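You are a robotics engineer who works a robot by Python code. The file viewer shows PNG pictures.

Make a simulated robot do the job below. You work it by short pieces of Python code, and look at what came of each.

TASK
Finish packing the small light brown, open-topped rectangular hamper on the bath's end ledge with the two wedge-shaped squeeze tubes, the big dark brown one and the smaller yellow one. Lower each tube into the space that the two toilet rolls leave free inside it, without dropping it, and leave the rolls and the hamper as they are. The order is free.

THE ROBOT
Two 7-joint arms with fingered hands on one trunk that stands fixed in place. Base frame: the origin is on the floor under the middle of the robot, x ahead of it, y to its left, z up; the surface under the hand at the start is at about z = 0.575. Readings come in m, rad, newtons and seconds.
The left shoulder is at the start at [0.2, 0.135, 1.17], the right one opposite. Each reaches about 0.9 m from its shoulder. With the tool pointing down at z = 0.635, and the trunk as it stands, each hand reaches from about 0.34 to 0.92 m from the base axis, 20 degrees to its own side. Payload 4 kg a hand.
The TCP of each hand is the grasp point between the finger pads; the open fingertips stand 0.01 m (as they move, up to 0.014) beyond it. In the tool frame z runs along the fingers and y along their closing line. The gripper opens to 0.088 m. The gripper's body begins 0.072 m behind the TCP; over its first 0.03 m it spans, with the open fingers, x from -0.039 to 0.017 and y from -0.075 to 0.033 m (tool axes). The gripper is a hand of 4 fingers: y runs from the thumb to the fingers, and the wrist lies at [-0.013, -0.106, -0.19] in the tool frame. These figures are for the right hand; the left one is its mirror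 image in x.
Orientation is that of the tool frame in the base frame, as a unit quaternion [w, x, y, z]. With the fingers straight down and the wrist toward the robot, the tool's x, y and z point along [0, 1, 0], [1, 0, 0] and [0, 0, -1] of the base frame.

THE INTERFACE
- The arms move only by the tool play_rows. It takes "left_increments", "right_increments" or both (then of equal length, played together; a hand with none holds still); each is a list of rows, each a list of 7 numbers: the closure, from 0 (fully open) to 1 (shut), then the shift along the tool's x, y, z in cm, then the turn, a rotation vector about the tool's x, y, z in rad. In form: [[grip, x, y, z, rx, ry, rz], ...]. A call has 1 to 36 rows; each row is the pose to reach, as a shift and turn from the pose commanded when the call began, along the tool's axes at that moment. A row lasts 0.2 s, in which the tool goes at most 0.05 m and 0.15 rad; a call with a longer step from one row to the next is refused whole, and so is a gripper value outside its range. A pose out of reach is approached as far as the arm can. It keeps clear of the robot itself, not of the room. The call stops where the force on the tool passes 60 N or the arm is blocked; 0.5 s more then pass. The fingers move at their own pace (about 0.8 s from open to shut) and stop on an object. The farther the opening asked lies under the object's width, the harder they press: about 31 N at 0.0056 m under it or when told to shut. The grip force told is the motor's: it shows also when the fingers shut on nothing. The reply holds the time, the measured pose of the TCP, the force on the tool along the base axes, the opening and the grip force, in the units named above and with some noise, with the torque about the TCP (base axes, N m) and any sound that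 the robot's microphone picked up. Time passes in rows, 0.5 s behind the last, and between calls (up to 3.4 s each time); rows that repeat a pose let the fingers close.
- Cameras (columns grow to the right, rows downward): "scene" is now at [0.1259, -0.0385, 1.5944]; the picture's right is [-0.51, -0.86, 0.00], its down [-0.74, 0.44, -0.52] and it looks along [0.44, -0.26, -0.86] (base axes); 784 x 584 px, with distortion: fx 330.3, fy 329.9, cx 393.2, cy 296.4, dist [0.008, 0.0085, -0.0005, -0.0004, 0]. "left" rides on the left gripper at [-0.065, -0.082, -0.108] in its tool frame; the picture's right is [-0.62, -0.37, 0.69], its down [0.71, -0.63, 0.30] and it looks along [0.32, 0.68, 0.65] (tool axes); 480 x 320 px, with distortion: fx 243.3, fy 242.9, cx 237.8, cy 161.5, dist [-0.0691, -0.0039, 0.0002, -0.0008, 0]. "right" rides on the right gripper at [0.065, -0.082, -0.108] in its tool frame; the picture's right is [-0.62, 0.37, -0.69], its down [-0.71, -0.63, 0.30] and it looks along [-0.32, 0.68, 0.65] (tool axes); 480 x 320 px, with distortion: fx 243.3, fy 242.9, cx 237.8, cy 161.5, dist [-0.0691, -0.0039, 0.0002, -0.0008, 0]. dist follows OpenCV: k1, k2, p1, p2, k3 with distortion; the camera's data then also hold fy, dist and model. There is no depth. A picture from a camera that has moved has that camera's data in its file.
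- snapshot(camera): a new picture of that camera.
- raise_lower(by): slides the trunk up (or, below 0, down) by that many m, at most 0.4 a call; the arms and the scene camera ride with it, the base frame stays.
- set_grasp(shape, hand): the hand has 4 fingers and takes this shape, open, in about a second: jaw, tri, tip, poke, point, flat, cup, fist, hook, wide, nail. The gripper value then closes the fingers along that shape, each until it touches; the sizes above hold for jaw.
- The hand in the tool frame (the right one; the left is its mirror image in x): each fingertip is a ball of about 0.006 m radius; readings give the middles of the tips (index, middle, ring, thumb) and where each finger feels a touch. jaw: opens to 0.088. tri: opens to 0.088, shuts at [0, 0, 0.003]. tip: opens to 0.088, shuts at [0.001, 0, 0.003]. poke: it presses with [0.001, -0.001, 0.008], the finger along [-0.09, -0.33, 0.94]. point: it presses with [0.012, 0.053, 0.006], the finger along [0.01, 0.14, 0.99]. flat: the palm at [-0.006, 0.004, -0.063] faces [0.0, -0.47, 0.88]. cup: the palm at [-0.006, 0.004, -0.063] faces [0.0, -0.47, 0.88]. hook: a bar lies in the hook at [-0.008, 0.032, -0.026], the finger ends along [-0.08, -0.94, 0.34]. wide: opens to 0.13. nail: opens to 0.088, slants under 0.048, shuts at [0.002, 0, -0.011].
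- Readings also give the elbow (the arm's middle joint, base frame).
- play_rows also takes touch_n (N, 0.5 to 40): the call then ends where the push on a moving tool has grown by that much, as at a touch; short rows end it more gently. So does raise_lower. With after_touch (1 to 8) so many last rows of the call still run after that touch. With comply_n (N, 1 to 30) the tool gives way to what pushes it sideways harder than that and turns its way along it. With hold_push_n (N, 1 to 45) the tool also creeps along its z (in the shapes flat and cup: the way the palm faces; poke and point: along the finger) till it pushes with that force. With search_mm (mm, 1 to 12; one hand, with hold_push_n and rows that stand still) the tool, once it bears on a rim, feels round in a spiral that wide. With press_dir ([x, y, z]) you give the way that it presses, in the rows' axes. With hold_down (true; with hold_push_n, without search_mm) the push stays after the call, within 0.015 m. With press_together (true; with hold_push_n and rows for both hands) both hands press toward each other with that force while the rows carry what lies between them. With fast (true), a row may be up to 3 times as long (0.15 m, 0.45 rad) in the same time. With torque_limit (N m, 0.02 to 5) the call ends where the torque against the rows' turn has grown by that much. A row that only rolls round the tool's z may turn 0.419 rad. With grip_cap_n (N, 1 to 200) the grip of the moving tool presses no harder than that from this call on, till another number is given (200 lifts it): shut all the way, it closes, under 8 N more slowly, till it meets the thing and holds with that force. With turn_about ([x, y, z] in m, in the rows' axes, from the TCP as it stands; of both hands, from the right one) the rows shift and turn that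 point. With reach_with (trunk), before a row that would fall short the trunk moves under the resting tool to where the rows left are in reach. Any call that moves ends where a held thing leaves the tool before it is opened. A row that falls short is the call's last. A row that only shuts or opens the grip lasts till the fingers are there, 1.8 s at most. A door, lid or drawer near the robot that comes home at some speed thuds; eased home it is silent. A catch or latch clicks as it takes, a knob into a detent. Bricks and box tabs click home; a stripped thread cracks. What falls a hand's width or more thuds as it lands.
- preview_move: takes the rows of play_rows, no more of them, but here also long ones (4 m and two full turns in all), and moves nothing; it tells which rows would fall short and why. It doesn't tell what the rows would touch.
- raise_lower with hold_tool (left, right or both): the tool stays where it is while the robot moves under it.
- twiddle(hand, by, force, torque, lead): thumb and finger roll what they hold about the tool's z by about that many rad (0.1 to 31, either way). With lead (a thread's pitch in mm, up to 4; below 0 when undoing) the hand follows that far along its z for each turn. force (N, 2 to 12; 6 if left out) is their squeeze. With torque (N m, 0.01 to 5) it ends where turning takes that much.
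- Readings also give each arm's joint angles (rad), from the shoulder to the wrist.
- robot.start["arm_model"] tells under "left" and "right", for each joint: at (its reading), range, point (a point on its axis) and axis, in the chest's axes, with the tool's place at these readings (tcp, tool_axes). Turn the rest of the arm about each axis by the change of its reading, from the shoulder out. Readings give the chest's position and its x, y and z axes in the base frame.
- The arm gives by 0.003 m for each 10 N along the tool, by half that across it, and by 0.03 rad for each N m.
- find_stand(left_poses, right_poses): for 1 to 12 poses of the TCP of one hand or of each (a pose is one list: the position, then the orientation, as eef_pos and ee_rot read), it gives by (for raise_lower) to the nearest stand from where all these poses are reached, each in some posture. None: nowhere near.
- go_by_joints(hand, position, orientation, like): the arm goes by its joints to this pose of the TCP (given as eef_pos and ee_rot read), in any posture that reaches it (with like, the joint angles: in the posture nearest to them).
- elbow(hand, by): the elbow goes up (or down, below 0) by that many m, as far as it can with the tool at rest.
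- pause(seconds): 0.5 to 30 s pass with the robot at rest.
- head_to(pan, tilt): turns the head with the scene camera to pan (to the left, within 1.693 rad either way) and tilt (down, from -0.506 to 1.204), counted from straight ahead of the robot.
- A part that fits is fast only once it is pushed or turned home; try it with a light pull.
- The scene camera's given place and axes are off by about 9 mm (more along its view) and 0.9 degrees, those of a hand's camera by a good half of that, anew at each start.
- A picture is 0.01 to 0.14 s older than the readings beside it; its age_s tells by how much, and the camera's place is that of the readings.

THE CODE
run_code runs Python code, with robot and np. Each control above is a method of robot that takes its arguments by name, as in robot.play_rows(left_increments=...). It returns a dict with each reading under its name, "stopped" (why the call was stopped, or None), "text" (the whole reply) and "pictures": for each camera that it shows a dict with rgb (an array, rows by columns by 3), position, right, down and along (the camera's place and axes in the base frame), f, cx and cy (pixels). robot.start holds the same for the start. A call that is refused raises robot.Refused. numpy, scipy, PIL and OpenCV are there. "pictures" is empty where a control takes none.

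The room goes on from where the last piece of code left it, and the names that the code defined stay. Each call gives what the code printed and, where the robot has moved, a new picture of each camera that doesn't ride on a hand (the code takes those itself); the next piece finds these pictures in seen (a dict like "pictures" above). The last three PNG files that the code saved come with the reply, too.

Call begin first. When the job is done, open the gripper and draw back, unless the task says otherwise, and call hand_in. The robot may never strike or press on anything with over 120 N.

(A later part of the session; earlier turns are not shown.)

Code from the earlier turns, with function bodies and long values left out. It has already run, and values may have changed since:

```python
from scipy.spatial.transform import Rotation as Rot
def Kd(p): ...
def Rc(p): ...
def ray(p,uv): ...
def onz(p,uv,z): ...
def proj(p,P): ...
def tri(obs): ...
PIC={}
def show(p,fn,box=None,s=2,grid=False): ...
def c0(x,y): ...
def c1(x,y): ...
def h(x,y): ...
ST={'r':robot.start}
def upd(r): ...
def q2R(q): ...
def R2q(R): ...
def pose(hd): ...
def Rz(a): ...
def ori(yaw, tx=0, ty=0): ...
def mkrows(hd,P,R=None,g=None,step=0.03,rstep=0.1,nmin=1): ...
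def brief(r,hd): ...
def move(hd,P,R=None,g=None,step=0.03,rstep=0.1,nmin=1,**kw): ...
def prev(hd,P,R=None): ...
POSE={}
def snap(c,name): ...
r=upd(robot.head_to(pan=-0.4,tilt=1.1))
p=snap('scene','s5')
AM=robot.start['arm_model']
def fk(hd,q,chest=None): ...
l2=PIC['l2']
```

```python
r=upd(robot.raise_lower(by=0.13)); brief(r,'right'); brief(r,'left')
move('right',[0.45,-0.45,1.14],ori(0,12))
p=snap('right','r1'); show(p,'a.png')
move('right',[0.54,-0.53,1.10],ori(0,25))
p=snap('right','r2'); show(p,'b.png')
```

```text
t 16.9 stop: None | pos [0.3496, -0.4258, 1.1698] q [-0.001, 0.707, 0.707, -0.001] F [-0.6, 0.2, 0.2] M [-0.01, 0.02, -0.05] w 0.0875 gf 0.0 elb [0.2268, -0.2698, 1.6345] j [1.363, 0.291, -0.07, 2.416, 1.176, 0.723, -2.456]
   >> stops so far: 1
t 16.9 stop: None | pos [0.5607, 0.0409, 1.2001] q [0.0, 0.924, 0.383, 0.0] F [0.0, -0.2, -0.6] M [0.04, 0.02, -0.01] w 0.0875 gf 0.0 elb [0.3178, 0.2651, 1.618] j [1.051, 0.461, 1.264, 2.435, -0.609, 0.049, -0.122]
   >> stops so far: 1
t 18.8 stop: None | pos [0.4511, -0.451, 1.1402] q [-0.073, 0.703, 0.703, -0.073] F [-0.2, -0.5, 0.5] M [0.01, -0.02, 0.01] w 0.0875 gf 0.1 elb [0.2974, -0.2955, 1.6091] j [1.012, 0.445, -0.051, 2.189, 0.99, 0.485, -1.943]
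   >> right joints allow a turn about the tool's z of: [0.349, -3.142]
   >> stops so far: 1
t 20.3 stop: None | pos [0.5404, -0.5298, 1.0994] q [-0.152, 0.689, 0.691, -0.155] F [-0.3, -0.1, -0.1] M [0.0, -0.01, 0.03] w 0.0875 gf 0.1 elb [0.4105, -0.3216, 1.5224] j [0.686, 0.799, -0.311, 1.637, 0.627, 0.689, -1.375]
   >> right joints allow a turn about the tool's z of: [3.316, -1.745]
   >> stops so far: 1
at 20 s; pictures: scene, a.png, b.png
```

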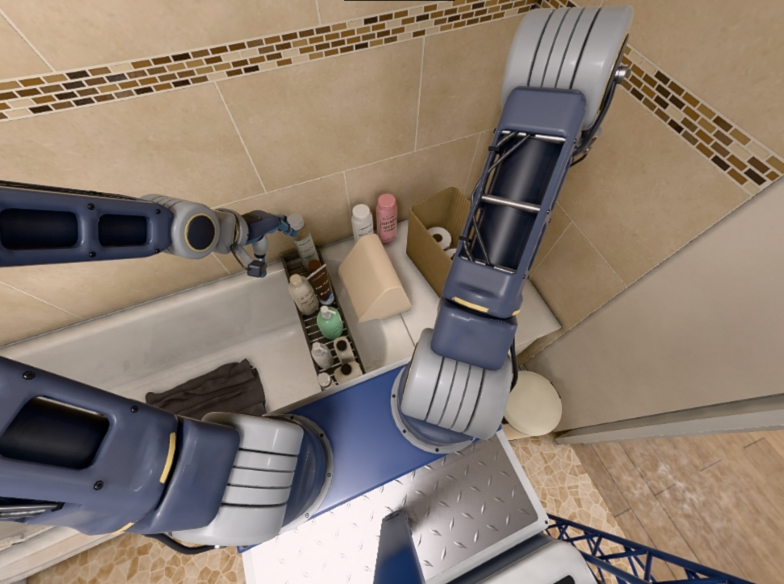

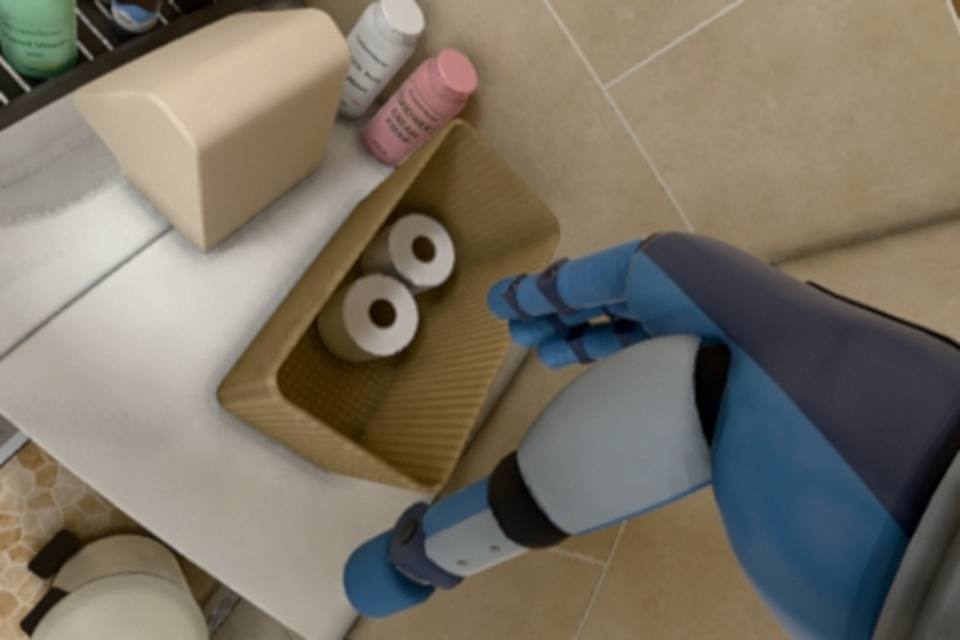

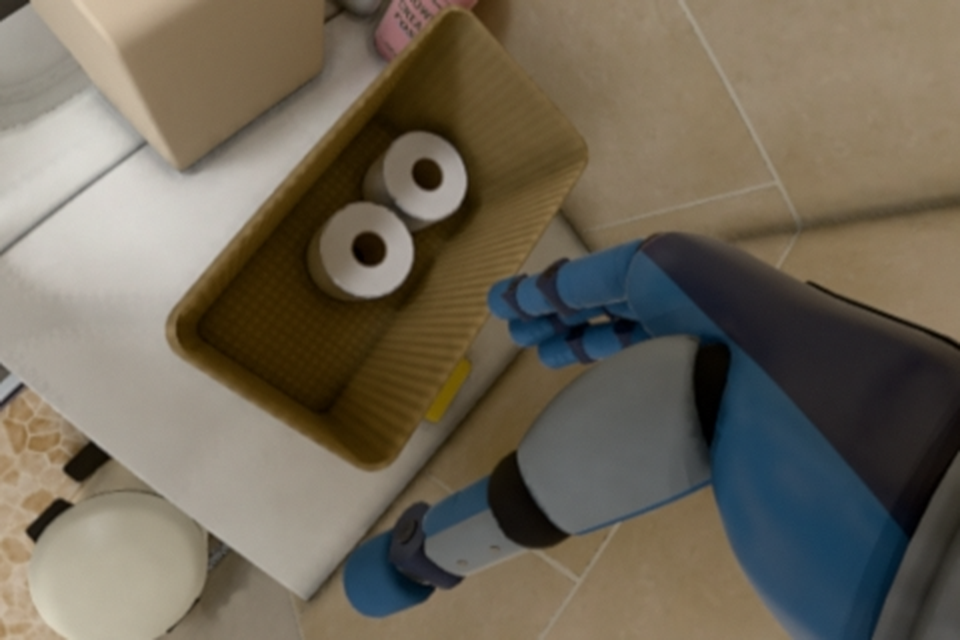

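```python
move('right',[0.54,-0.64,1.06],ori(-5,25))
p=snap('right','r3'); show(p,'a.png')
move('right',[0.64,-0.56,1.06],ori(0,32))
p=snap('right','r4'); show(p,'b.png')
```

```text
t 21.4 stop: None | pos [0.5376, -0.6384, 1.0589] q [-0.163, 0.72, 0.659, -0.146] F [-0.1, -0.1, -0.2] M [0.0, 0.0, -0.01] w 0.0875 gf 0.1 elb [0.4119, -0.3925, 1.44] j [0.845, 1.08, -0.33, 1.182, 0.611, 0.869, -1.288]
   >> right joints allow a turn about the tool's z of: [2.618, -0.698]
   >> stops so far: 1
t 22.9 stop: None | pos [0.6405, -0.5615, 1.0606] q [-0.194, 0.681, 0.679, -0.194] F [0.7, 0.2, -0.3] M [0.0, -0.02, 0.01] w 0.0875 gf 0.1 elb [0.4753, -0.3366, 1.4162] j [0.586, 1.154, -0.408, 1.037, 0.529, 0.979, -1.044]
   >> right joints allow a turn about the tool's z of: [2.094, -0.524]
   >> stops so far: 1
at 23 s; pictures: scene, a.png, b.png
```

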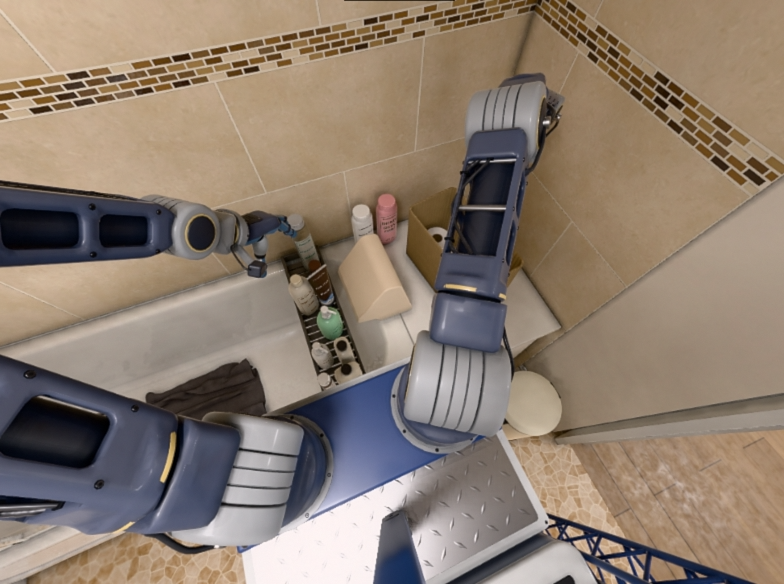

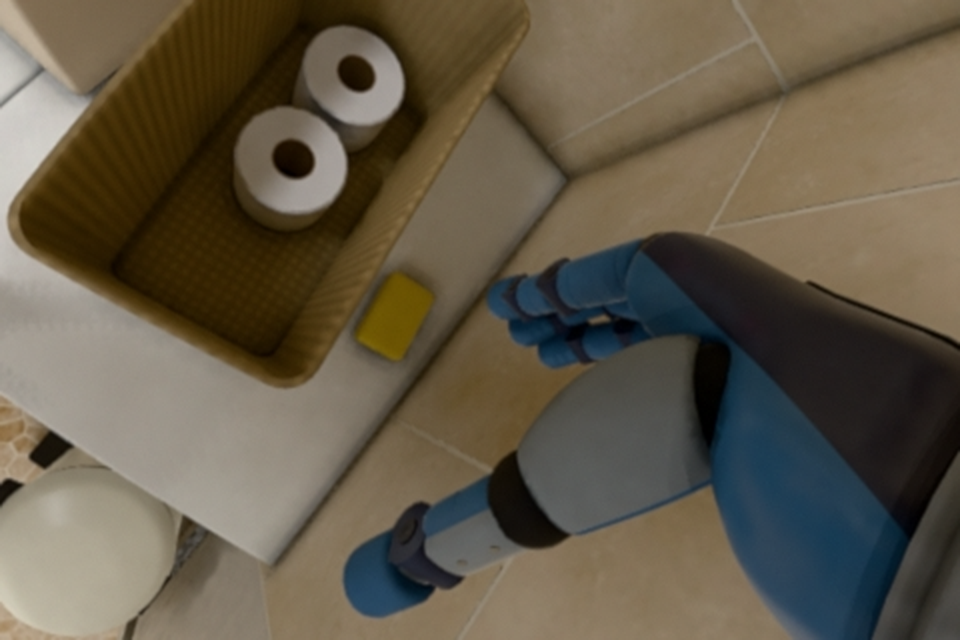

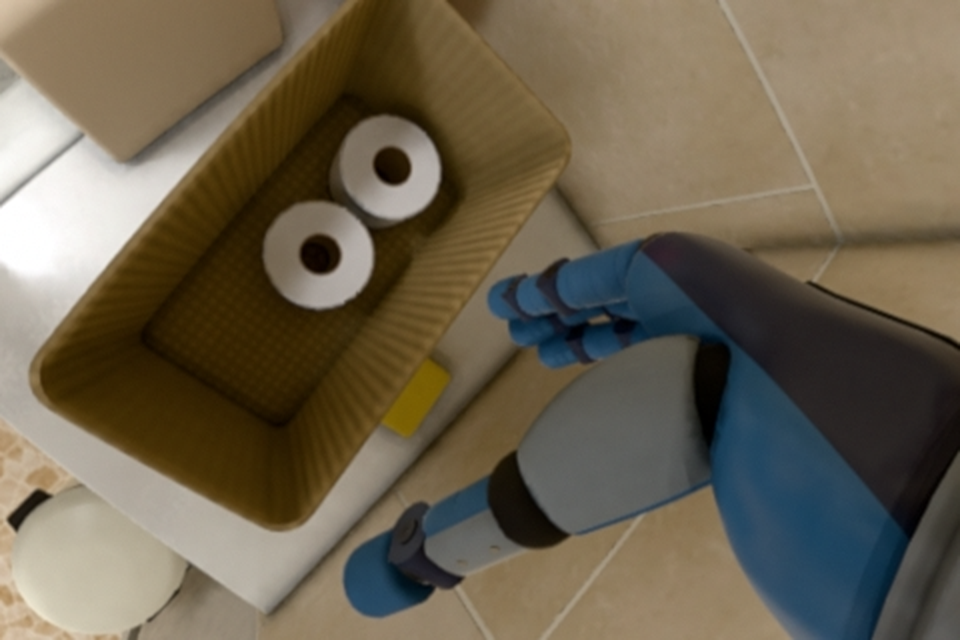

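```python
move('right',[0.58,-0.35,1.05],ori(25,15))
p=snap('right','r5'); show(p,'a.png')
prev('right',[0.50,-0.17,0.95],ori(60,10))
```

```text
t 24.8 stop: None | pos [0.58, -0.3491, 1.0515] q [-0.068, 0.533, 0.836, -0.111] F [0.1, -0.1, 0.0] M [-0.01, 0.01, 0.0] w 0.0875 gf 0.1 elb [0.3889, -0.3221, 1.5454] j [0.815, 0.728, 0.218, 2.049, 0.81, 0.274, -1.873]
   >> right joints allow a turn about the tool's z of: [6.283, -3.142]
   >> stops so far: 1
every row is in reach
right fingertips at the last pose, as now bent (base frame): [[0.52, -0.126, 0.94], [0.532, -0.133, 0.939], [0.545, -0.139, 0.942], [0.476, -0.213, 0.958]]
at 25 s; pictures: scene, a.png
```

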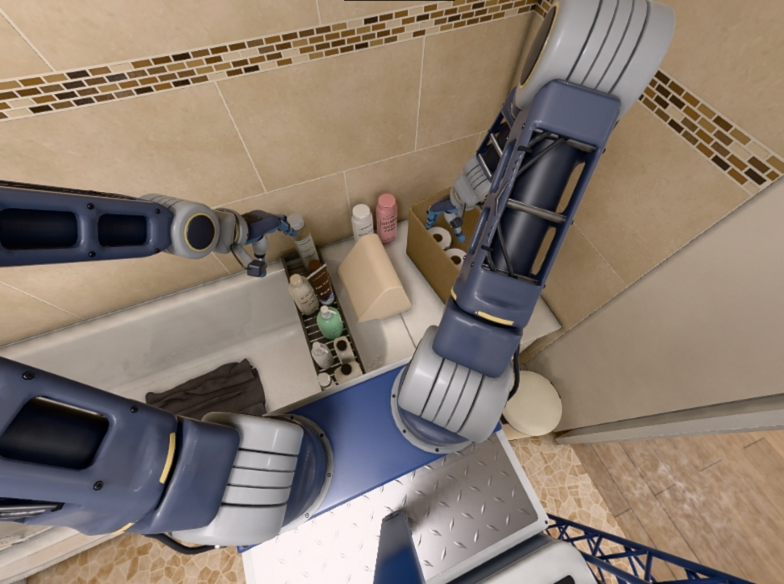

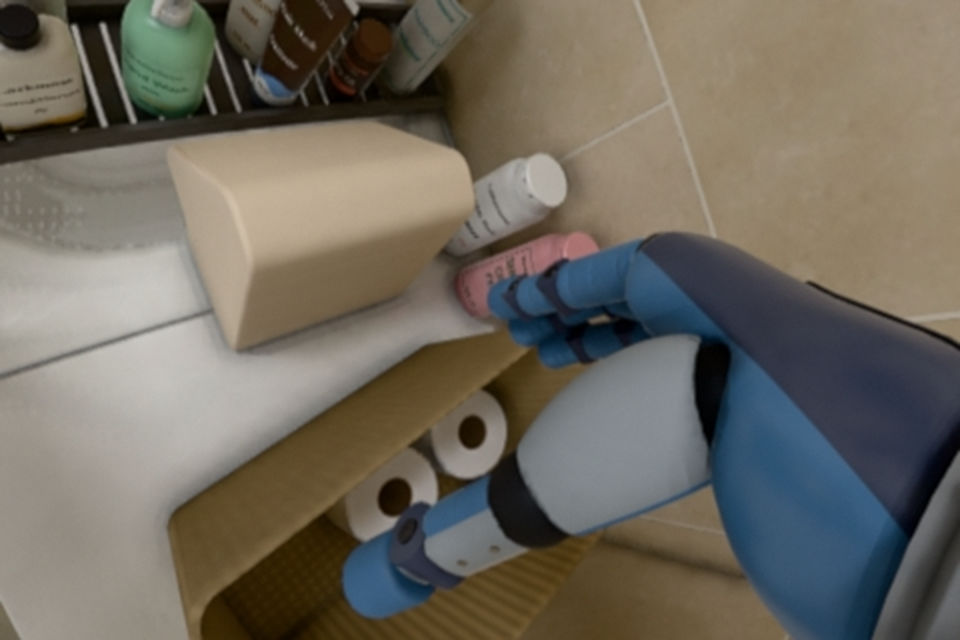

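```python
move('right',[0.56,-0.2,0.96],ori(45,8))
p=snap('right','r6'); show(p,'a.png')
move('right',[0.47,-0.13,0.90],ori(75,10))
p=snap('right','r7'); show(p,'b.png')
```

```text
t 26.5 stop: None | pos [0.5601, -0.2011, 0.9601] q [-0.027, 0.382, 0.921, -0.063] F [0.2, 0.5, 0.0] M [0.01, 0.04, -0.04] w 0.0875 gf 0.1 elb [0.3861, -0.4217, 1.4192] j [1.061, 1.166, 0.735, 2.239, 0.719, -0.234, -2.222]
   >> right joints allow a turn about the tool's z of: [6.109, -3.316]
   >> stops so far: 1
t 28.3 stop: None | pos [0.469, -0.1307, 0.9003] q [-0.013, 0.127, 0.988, -0.086] F [-0.4, 0.2, 0.0] M [0.01, 0.0, 0.01] w 0.0875 gf 0.0 elb [0.4408, -0.399, 1.3614] j [0.888, 1.325, 0.583, 2.344, 0.475, -0.298, -2.426]
   >> right joints allow a turn about the tool's z of: [1.571, -2.269]
   >> stops so far: 1
at 28 s; pictures: scene, a.png, b.png
```

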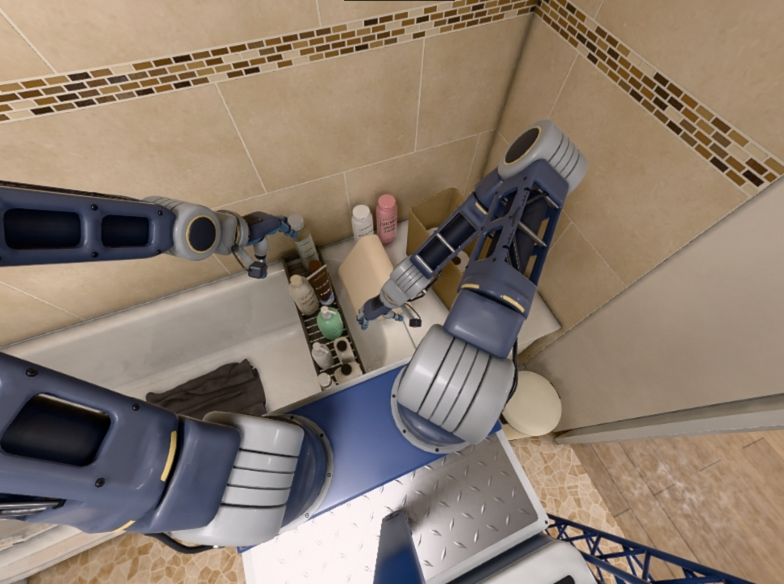

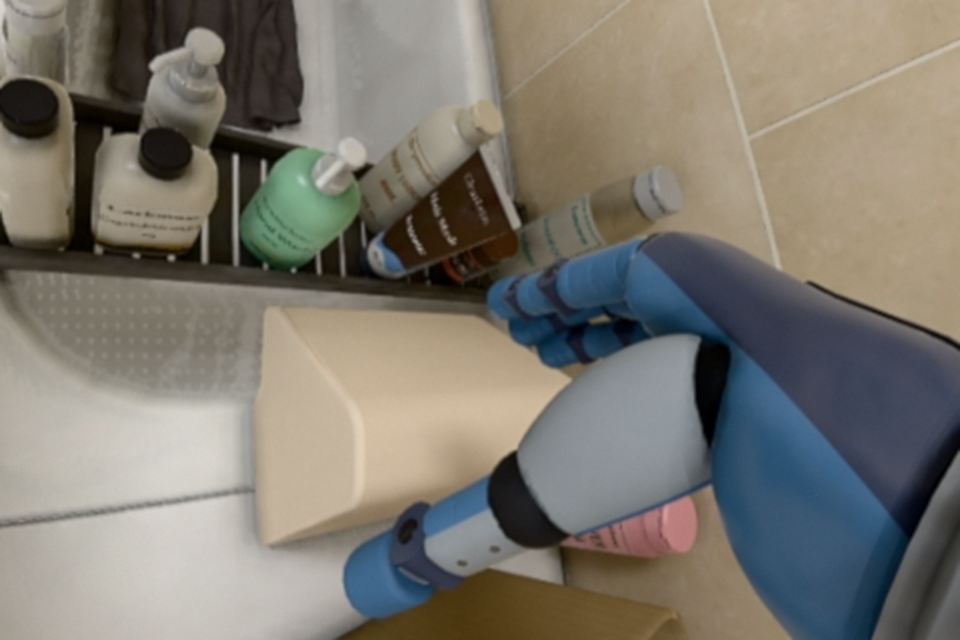

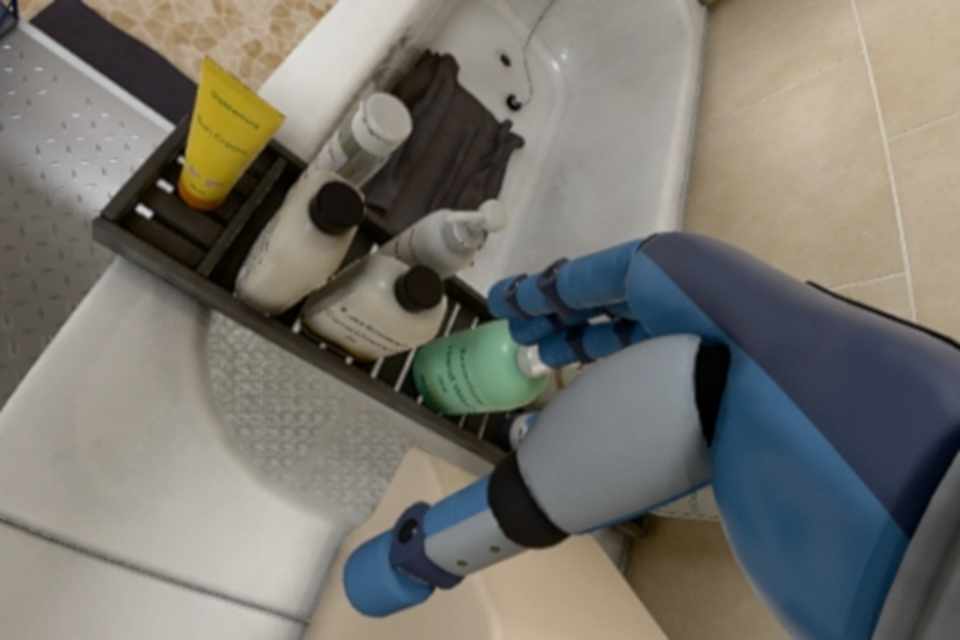

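```python
move('right',[0.39,-0.10,0.86],ori(85,5))
p=snap('right','r8'); show(p,'a.png')
move('right',[0.40,-0.02,0.88],ori(80,15))
p=snap('right','r9'); show(p,'b.png')
```

```text
t 29.5 stop: None | pos [0.3896, -0.0987, 0.86] q [0.001, 0.047, 0.998, -0.045] F [0.0, -0.2, -0.1] M [0.01, 0.04, 0.01] w 0.0875 gf 0.2 elb [0.4139, -0.4257, 1.276] j [0.983, 1.552, 0.492, 2.417, 0.248, -0.417, -2.552]
   >> right joints allow a turn about the tool's z of: [0.349, -1.745]
   >> stops so far: 1
t 31.3 stop: None | pos [0.4014, -0.0186, 0.8778] q [-0.015, 0.086, 0.988, -0.127] F [0.1, -0.7, 0.1] M [0.01, 0.03, -0.02] w 0.0877 gf 0.2 elb [0.4962, -0.3396, 1.2531] j [0.667, 1.628, 0.71, 2.457, 0.513, -0.813, -2.368]
   >> right joints allow a turn about the tool's z of: [0.524, -1.047]
   >> stops so far: 1
at 31 s; pictures: scene, a.png, b.png
```

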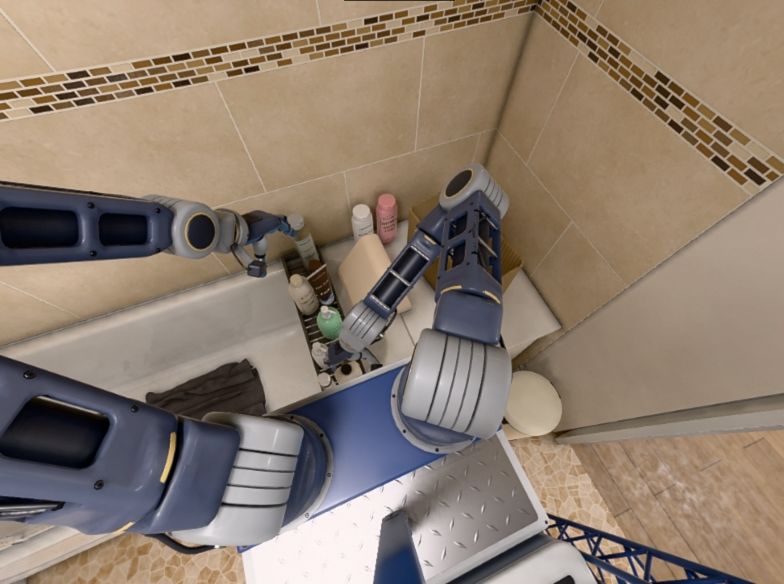

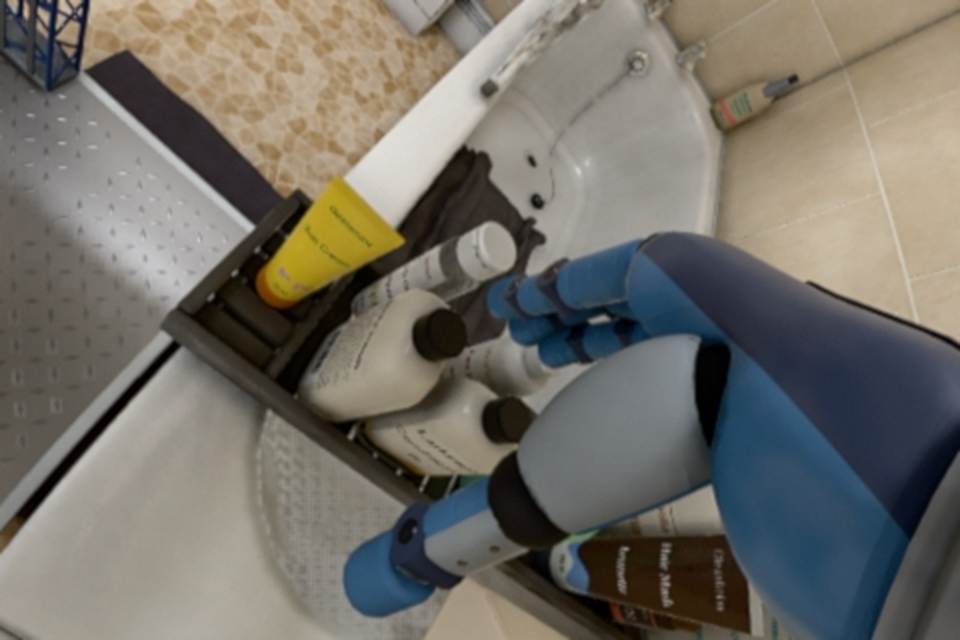

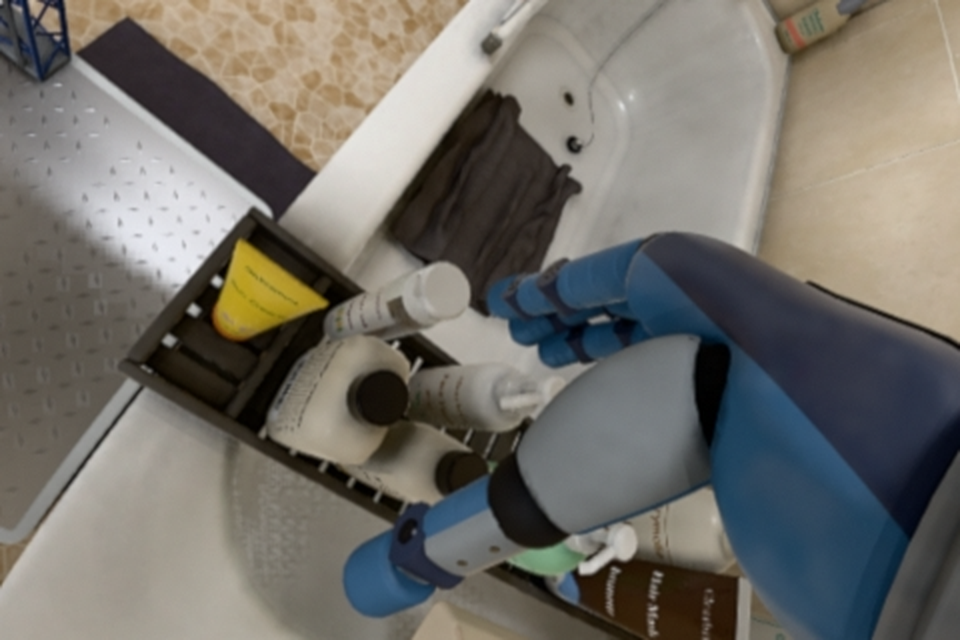

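```python
from scipy.optimize import least_squares
import copy
OBS={
'yL':dict(r7=(206,56),r8=(337,177),r9=(240,239)),
'yR':dict(r7=(285,116),r8=(405,242),r9=(329,303),l2=(897,313)),
'capB':dict(r6=(27,101),r7=(341,206),r8=(447,333),r9=(384,397),l2=(797,335)),
'capA':dict(r6=(166,151),r7=(424,288),r5=(18,22),l1=(864,436),l2=(700,382)),
'wcap':dict(r7=(388,118),r8=(496,246),r9=(447,291),l2=(868,413)),
'drain':dict(r7=(513,102),r8=(537,202),r9=(574,145)),
'roll1':dict(r0=(446,251),r1=(423,248),r2=(427,174),r3=(356,73),r4=(392,166),r5=(472,432)),
'roll2':dict(r0=(419,313),r1=(382,313),r2=(369,248),r3=(293,158),r4=(319,254),r5=(395,496)),
'tj1':dict(r0=(613,95),r1=(606,87),r5=(668,102),r6=(749,138),r7=(906,272),l0=(609,73),l1=(347,215)),
'tj2':dict(r2=(778,183),r3=(757,39),r4=(814,187)),
'lc':dict(r2=(305,600),r3=(272,566),r4=(268,613),l2=(601,5)),
'pink':dict(r0=(476,80),r1=(457,72),l0=(793,68),l1=(466,166)),
'whb':dict(r0=(425,27),r5=(546,180),l0=(724,152),l1=(460,233)),
'clear':dict(r6=(664,190),l0=(548,298),l2=(283,567)),
'cream':dict(r6=(487,117),l0=(630,476),l1=(532,474)),
'gp':dict(r6=(352,153),r9=(622,541),l0=(778,558),l1=(680,434),l2=(562,462)),
'bL':dict(r6=(519,228),l0=(702,391),l1=(541,366)),
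'bR':dict(l0=(665,464),l1=(547,438),r9=(749,579)),
'cadc':dict(r7=(94,222),r8=(163,325),r9=(119,367),l2=(925,256)),
'cadd':dict(r8=(298,190),r9=(254,208)),
}
SOBS={'pink':dict(s0=c0(516,170),s1=c1(897,54)),'cream':dict(s0=c0(135,546),s1=c1(445,235)),'gp':dict(s0=c0(281,666),s1=c1(507,382)),
'capA':dict(s0=c0(378,820),s1=c1(520,538)),'capB':dict(s0=c0(405,927),s1=c1(507,627)),'wcap':dict(s0=c0(305,987),s1=c1(416,627)),
'bL':dict(s0=c0(270,467),s1=c1(573,221)),'bR':dict(s0=c0(188,532),s1=c1(486,246)),'whb':dict(s0=c0(410,229),s1=c1(778,65)),'roll1':dict(s0=c0(755,314)),'roll2':dict(s0=c0(846,396))}
CAL={'left':np.zeros(6),'right':np.zeros(6),'scene':np.zeros(6)}
def cor(p,cal=None):
    c=(cal or CAL)[p['cam']]; R=Rc(p); q=dict(p); q['position']=np.array(p['position'])+R@c[:3]; R2=R@Rot.from_rotvec(c[3:]).as_matrix()
    q['right'],q['down'],q['along']=R2.T; return q
def allobs():
    O={k:[(n,h(*uv)) for n,uv in v.items()] for k,v in OBS.items()}
    for k,v in SOBS.items(): O[k]+=list(v.items())
    return O
def BA():
    O=allobs(); ks=list(O); X0=np.array([tri([(PIC[n],uv) for n,uv in O[k]])[0] for k in ks])
    def res(x):
        cal={'left':x[:6],'right':x[6:12],'scene':x[12:18]}; X=x[18:].reshape(-1,3); out=[]; C={}
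        for k,P in zip(ks,X):
            for n,uv in O[k]:
                if n not in C: C[n]=cor(PIC[n],cal)
                out+=list((proj(C[n],P)[0]-uv)/0.8)
        sg=np.array([.003]*3+[.006]*3)
        return np.r_[out,x[:6]/sg,x[6:12]/sg,x[12:18]/sg/1.8]
    s=least_squares(res,np.r_[np.zeros(18),X0.ravel()],loss='soft_l1')
    CAL.update(left=s.x[:6],right=s.x[6:12],scene=s.x[12:18]); print(CAL)
    PT={}
    for k,P in zip(ks,s.x[18:].reshape(-1,3)):
        PT[k]=P; print(k,P,{n:(proj(cor(PIC[n]),P)[0]-uv).round(1).tolist() for n,uv in O[k]})
    return PT
PT=BA()
P,R=POSE['r9']; 
for t in ST['r']['right_fingertips']: print(proj(PIC['r9'],P+R@t)[0]*2, proj(cor(PIC['r9']),P+R@t)[0]*2)
```

```text
{'left': array([ 0.0015,  0.0005,  0.0103,  0.0011,  0.0027, -0.0059]), 'right': array([-0.0052,  0.0012, -0.002 , -0.0009,  0.0035, -0.0047]), 'scene': array([-0.0035, -0.0084,  0.0008,  0.0035, -0.0049, -0.0149])}
yL [0.3149 0.028  0.742 ] {'r7': [-0.0, 0.9], 'r8': [0.4, -0.7], 'r9': [-0.2, -0.1]}
yR [0.369  0.0267 0.746 ] {'r7': [0.4, 0.5], 'r8': [0.5, -0.5], 'r9': [-1.0, 0.2], 'l2': [0.2, 0.1]}
capB [0.4257 0.0028 0.7412] {'r6': [0.4, 0.8], 'r7': [0.2, -1.0], 'r8': [0.5, -0.7], 'r9': [-0.6, 0.1], 'l2': [0.0, 0.3], 's0': [0.9, -0.1], 's1': [0.2, -0.0]}
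capA [ 0.5046 -0.0075  0.7342] {'r6': [0.7, -0.0], 'r7': [-0.3, -0.6], 'r5': [-0.2, 0.3], 'l1': [0.6, 0.0], 'l2': [-0.8, 0.5], 's0': [0.0, 0.1], 's1': [0.5, -0.2]}
wcap [0.4196 0.0735 0.7557] {'r7': [0.2, -0.2], 'r8': [0.2, 0.3], 'r9': [-1.7, -0.2], 'l2': [-0.2, -0.1], 's0': [-0.7, -0.4], 's1': [-0.4, -0.0]}
drain [0.7619 1.0273 0.1489] {'r7': [0.2, 0.2], 'r8': [0.2, -0.3], 'r9': [-0.4, 0.0]}
roll1 [ 0.7988 -0.4859  0.6844] {'r0': [-0.1, -0.4], 'r1': [0.1, 1.0], 'r2': [0.4, 0.3], 'r3': [-0.2, -0.9], 'r4': [0.2, 0.2], 'r5': [-0.1, -0.3], 's0': [0.1, 0.4]}
roll2 [ 0.68   -0.5051  0.685 ] {'r0': [-0.6, -1.8], 'r1': [0.2, 0.5], 'r2': [0.2, 0.5], 'r3': [-0.4, -0.8], 'r4': [0.6, 0.4], 'r5': [-0.0, 0.3], 's0': [-0.2, 0.5]}
tj1 [ 1.03   -0.211   0.9116] {'r0': [-57.3, -76.6], 'r1': [-61.6, -85.2], 'r5': [0.2, 4.9], 'r6': [21.4, 122.7], 'r7': [-0.5, 238.4], 'l0': [-0.8, -0.0], 'l1': [0.7, 2.7]}
tj2 [ 1.016  -0.7295  0.9253] {'r2': [-0.1, 0.3], 'r3': [-0.3, -0.1], 'r4': [0.4, -0.1]}
lc [ 0.3233 -0.7931  0.5679] {'r2': [0.9, 0.2], 'r3': [-0.7, -0.7], 'r4': [0.2, 0.3], 'l2': [0.5, -0.2]}
pink [ 0.9418 -0.3316  0.8068] {'r0': [-0.3, -0.1], 'r1': [-0.0, 0.1], 'l0': [-1.0, -0.3], 'l1': [0.2, -0.8], 's0': [0.3, 1.2], 's1': [-0.2, -0.1]}
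whb [ 0.9453 -0.2327  0.7896] {'r0': [-0.6, -0.2], 'r5': [0.0, 0.2], 'l0': [-0.2, 0.0], 'l1': [-0.1, -0.1], 's0': [0.2, -0.0], 's1': [0.3, -0.0]}
clear [ 0.9232 -0.0001  0.8652] {'r6': [-0.1, 0.0], 'l0': [-0.3, -0.0], 'l2': [0.1, -0.2]}
cream [0.7491 0.0605 0.7991] {'r6': [0.8, 0.2], 'l0': [0.0, 0.2], 'l1': [1.1, 0.1], 's0': [-0.0, -0.2], 's1': [-0.4, -0.2]}
gp [0.6288 0.006  0.7659] {'r6': [1.1, 0.6], 'r9': [0.6, -0.2], 'l0': [-0.1, 0.2], 'l1': [1.0, -0.2], 'l2': [0.6, 0.2], 's0': [0.2, -0.2], 's1': [0.1, 0.1]}
bL [ 0.766  -0.0444  0.798 ] {'r6': [-1.5, -0.1], 'l0': [0.4, -0.3], 'l1': [-1.4, -0.7], 's0': [-0.3, 0.4], 's1': [-0.8, -0.3]}
bR [0.7349 0.0246 0.8063] {'l0': [-0.5, 0.1], 'l1': [0.4, -1.1], 'r9': [-0.1, -0.2], 's0': [-0.1, 0.3], 's1': [0.1, -0.7]}
cadc [ 0.3004 -0.0494  0.6011] {'r7': [-0.7, 1.0], 'r8': [3.1, -4.8], 'r9': [-1.1, 0.0], 'l2': [-0.5, 0.9]}
cadd [0.3008 0.1059 0.5991] {'r8': [0.2, 0.3], 'r9': [-0.2, -0.2]}
[498.9044 307.9707] [510.9043 304.7311]
[519.3971 331.0659] [530.6144 327.748 ]
[547.6534 357.0854] [558.1941 353.6361]
[372.3649 574.5317] [392.6935 565.0575]
at 31 s; pictures: none, as the robot has not moved
```

```python
OBS['tj1']=dict(l0=(609,73),l1=(347,215),r6=(749,138)) 
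del OBS['tj1']
OBS['tj3']=dict(r0=(613,95),r1=(606,87),r5=(668,102))
OBS['cadc'].pop('r8')
PT=BA()
def T(**o): 
    X,e=tri([(cor(PIC[n]),h(*uv)) for n,uv in o.items()]); return X,e
print('rim NL',T(r1=(275,378),r2=(168,328),r3=(9,217),r4=(31,378)))
print('rim NR',T(r1=(428,490),r2=(373,468),r3=(287,386),r4=(280,529)))
print('rim FR',T(r1=(560,232),r2=(588,155),r3=(529,22),r4=(570,148)))
print('rim FL',T(r1=(458,120),r2=(457,7)))
print('flo NL',T(r2=(198,328),r3=(115,270),r4=(143,338)))
print('flo NR',T(r2=(325,413),r3=(267,357),r4=(279,425)))
print('flo FL',T(r2=(378,115),r3=(305,25),r4=(347,94)))
for n,z in [('r4',0.87),('r2',0.87)]:
    print([onz(cor(PIC[n]),h(*uv),z) for uv in ([(31,378),(280,529),(570,148)] if n=='r4' else [(168,328),(373,468),(588,155),(457,7)])])
show(PIC['r4'],'a.png',(0,0,320,280),4); show(PIC['r2'],'b.png',(50,0,320,260),4)
```

```text
{'left': array([ 0.0016, -0.0004,  0.0081, -0.0003, -0.003 , -0.0064]), 'right': array([-0.0049,  0.0059, -0.002 ,  0.0136,  0.0073, -0.0051]), 'scene': array([-0.0014, -0.0057, -0.    ,  0.008 , -0.008 , -0.0167])}
yL [0.3161 0.0265 0.7441] {'r7': [0.3, 1.2], 'r8': [0.5, -0.5], 'r9': [-0.7, -0.2]}
yR [0.3697 0.0261 0.7475] {'r7': [0.4, 0.6], 'r8': [0.4, -0.5], 'r9': [-1.5, -0.1], 'l2': [-0.1, 0.1]}
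capB [0.4264 0.0024 0.7425] {'r6': [0.9, 0.1], 'r7': [0.0, -0.9], 'r8': [0.2, -0.6], 'r9': [-1.0, 0.2], 'l2': [-0.0, 0.4], 's0': [0.9, -0.3], 's1': [0.6, 0.1]}
capA [ 0.505  -0.0076  0.736 ] {'r6': [0.7, -0.5], 'r7': [-0.5, -0.5], 'r5': [0.2, 0.4], 'l1': [0.9, -0.0], 'l2': [-0.5, 0.4], 's0': [0.1, -0.0], 's1': [0.9, -0.0]}
wcap [0.42   0.0733 0.7576] {'r7': [0.2, -0.0], 'r8': [0.2, 0.3], 'r9': [-1.8, -0.6], 'l2': [-0.2, -0.1], 's0': [-0.8, -0.6], 's1': [-0.1, 0.0]}
drain [0.7526 1.0358 0.1625] {'r7': [0.1, 0.3], 'r8': [0.3, -0.2], 'r9': [-0.3, -0.1]}
roll1 [ 0.8016 -0.4839  0.6879] {'r0': [-0.3, 0.0], 'r1': [-0.2, 1.5], 'r2': [0.3, 0.4], 'r3': [-0.2, -1.2], 'r4': [0.1, -0.2], 'r5': [0.3, 0.2], 's0': [-0.2, 0.3]}
roll2 [ 0.683  -0.5041  0.6872] {'r0': [-0.9, -1.4], 'r1': [-0.1, 1.0], 'r2': [0.2, 0.6], 'r3': [-0.3, -1.2], 'r4': [0.5, 0.0], 'r5': [0.2, 1.1], 's0': [-0.4, 0.4]}
tj2 [ 1.0142 -0.7266  0.9315] {'r2': [-0.1, 0.8], 'r3': [-0.6, -0.2], 'r4': [0.7, -0.2]}
lc [ 0.331  -0.7917  0.57  ] {'r2': [0.9, 0.6], 'r3': [-0.9, -1.0], 'r4': [0.0, 1.0], 'l2': [0.1, 1.1]}
pink [ 0.9395 -0.328   0.8141] {'r0': [-0.5, 0.1], 'r1': [-0.6, 0.3], 'l0': [-1.1, -0.7], 'l1': [0.1, -1.1], 's0': [0.1, 1.1], 's1': [-0.1, -0.4]}
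whb [ 0.9428 -0.2299  0.7966] {'r0': [-0.8, 0.2], 'r5': [-0.1, -0.1], 'l0': [-0.3, -0.0], 'l1': [-0.1, -0.3], 's0': [0.1, -0.0], 's1': [0.4, -0.1]}
clear [0.9229 0.0013 0.8691] {'r6': [-0.0, 0.0], 'l0': [-0.6, 0.0], 'l2': [0.3, -0.3]}
cream [0.7487 0.0613 0.8025] {'r6': [0.8, 0.3], 'l0': [0.0, 0.3], 'l1': [1.2, 0.1], 's0': [-0.1, -0.4], 's1': [-0.3, -0.1]}
gp [0.6291 0.0068 0.7674] {'r6': [0.9, 0.5], 'r9': [1.0, 0.4], 'l0': [-0.1, 0.2], 'l1': [1.4, 0.1], 'l2': [1.1, 0.4], 's0': [0.1, -0.2], 's1': [0.2, 0.4]}
bL [ 0.7663 -0.0435  0.8008] {'r6': [-1.5, -0.2], 'l0': [0.3, -0.4], 'l1': [-1.2, -0.6], 's0': [-0.3, 0.3], 's1': [-0.6, -0.2]}
bR [0.7364 0.0262 0.8061] {'l0': [-0.6, -0.1], 'l1': [0.8, -0.5], 'r9': [0.0, 0.0], 's0': [-0.2, 0.5], 's1': [0.1, -0.4]}
cadc [ 0.3027 -0.0487  0.6086] {'r7': [0.3, -0.3], 'r9': [-1.0, -0.0], 'l2': [-0.5, 0.6]}
cadd [0.301  0.1066 0.6014] {'r8': [0.3, 0.4], 'r9': [-0.3, -0.4]}
tj3 [ 0.4411 -0.3453  1.1612] {'r0': [65.5, -135.8], 'r1': [-204.1, -0.2], 'r5': [-1.0, -0.6]}
rim NL (array([ 0.4856, -0.4417,  0.8471]), [[-0.9, 1.7], [1.5, 0.2], [-0.3, -2.4], [-0.4, -0.2]])
rim NR (array([ 0.5091, -0.6245,  0.8392]), [[0.2, 1.5], [-0.3, 0.4], [-0.7, -2.1], [0.8, -0.4]])
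rim FR (array([ 0.8832, -0.5708,  0.8416]), [[-1.1, 0.0], [0.0, 0.8], [0.5, -2.0], [0.8, 0.9]])
rim FL (array([ 0.8535, -0.3783,  0.8424]), [[-0.2, 0.6], [0.2, -0.9]])
flo NL (array([ 0.4914, -0.4475,  0.5788]), [[-0.1, 1.2], [-0.8, -0.8], [0.8, -0.5]])
flo NR (array([ 0.5207, -0.625 ,  0.5889]), [[-1.1, 0.3], [-0.3, -1.1], [1.4, 0.8]])
flo FL (array([ 0.856 , -0.3833,  0.5803]), [[-0.2, 0.8], [-0.9, -0.8], [1.0, -0.2]])
[array([ 0.4946, -0.4456,  0.87  ]), array([ 0.5177, -0.613 ,  0.87  ]), array([ 0.8618, -0.5628,  0.87  ])]
[array([ 0.4856, -0.4417,  0.87  ]), array([ 0.5094, -0.6118,  0.87  ]), array([ 0.8566, -0.5618,  0.87  ]), array([ 0.8271, -0.3854,  0.87  ])]
at 31 s; pictures: a.png, b.png
```

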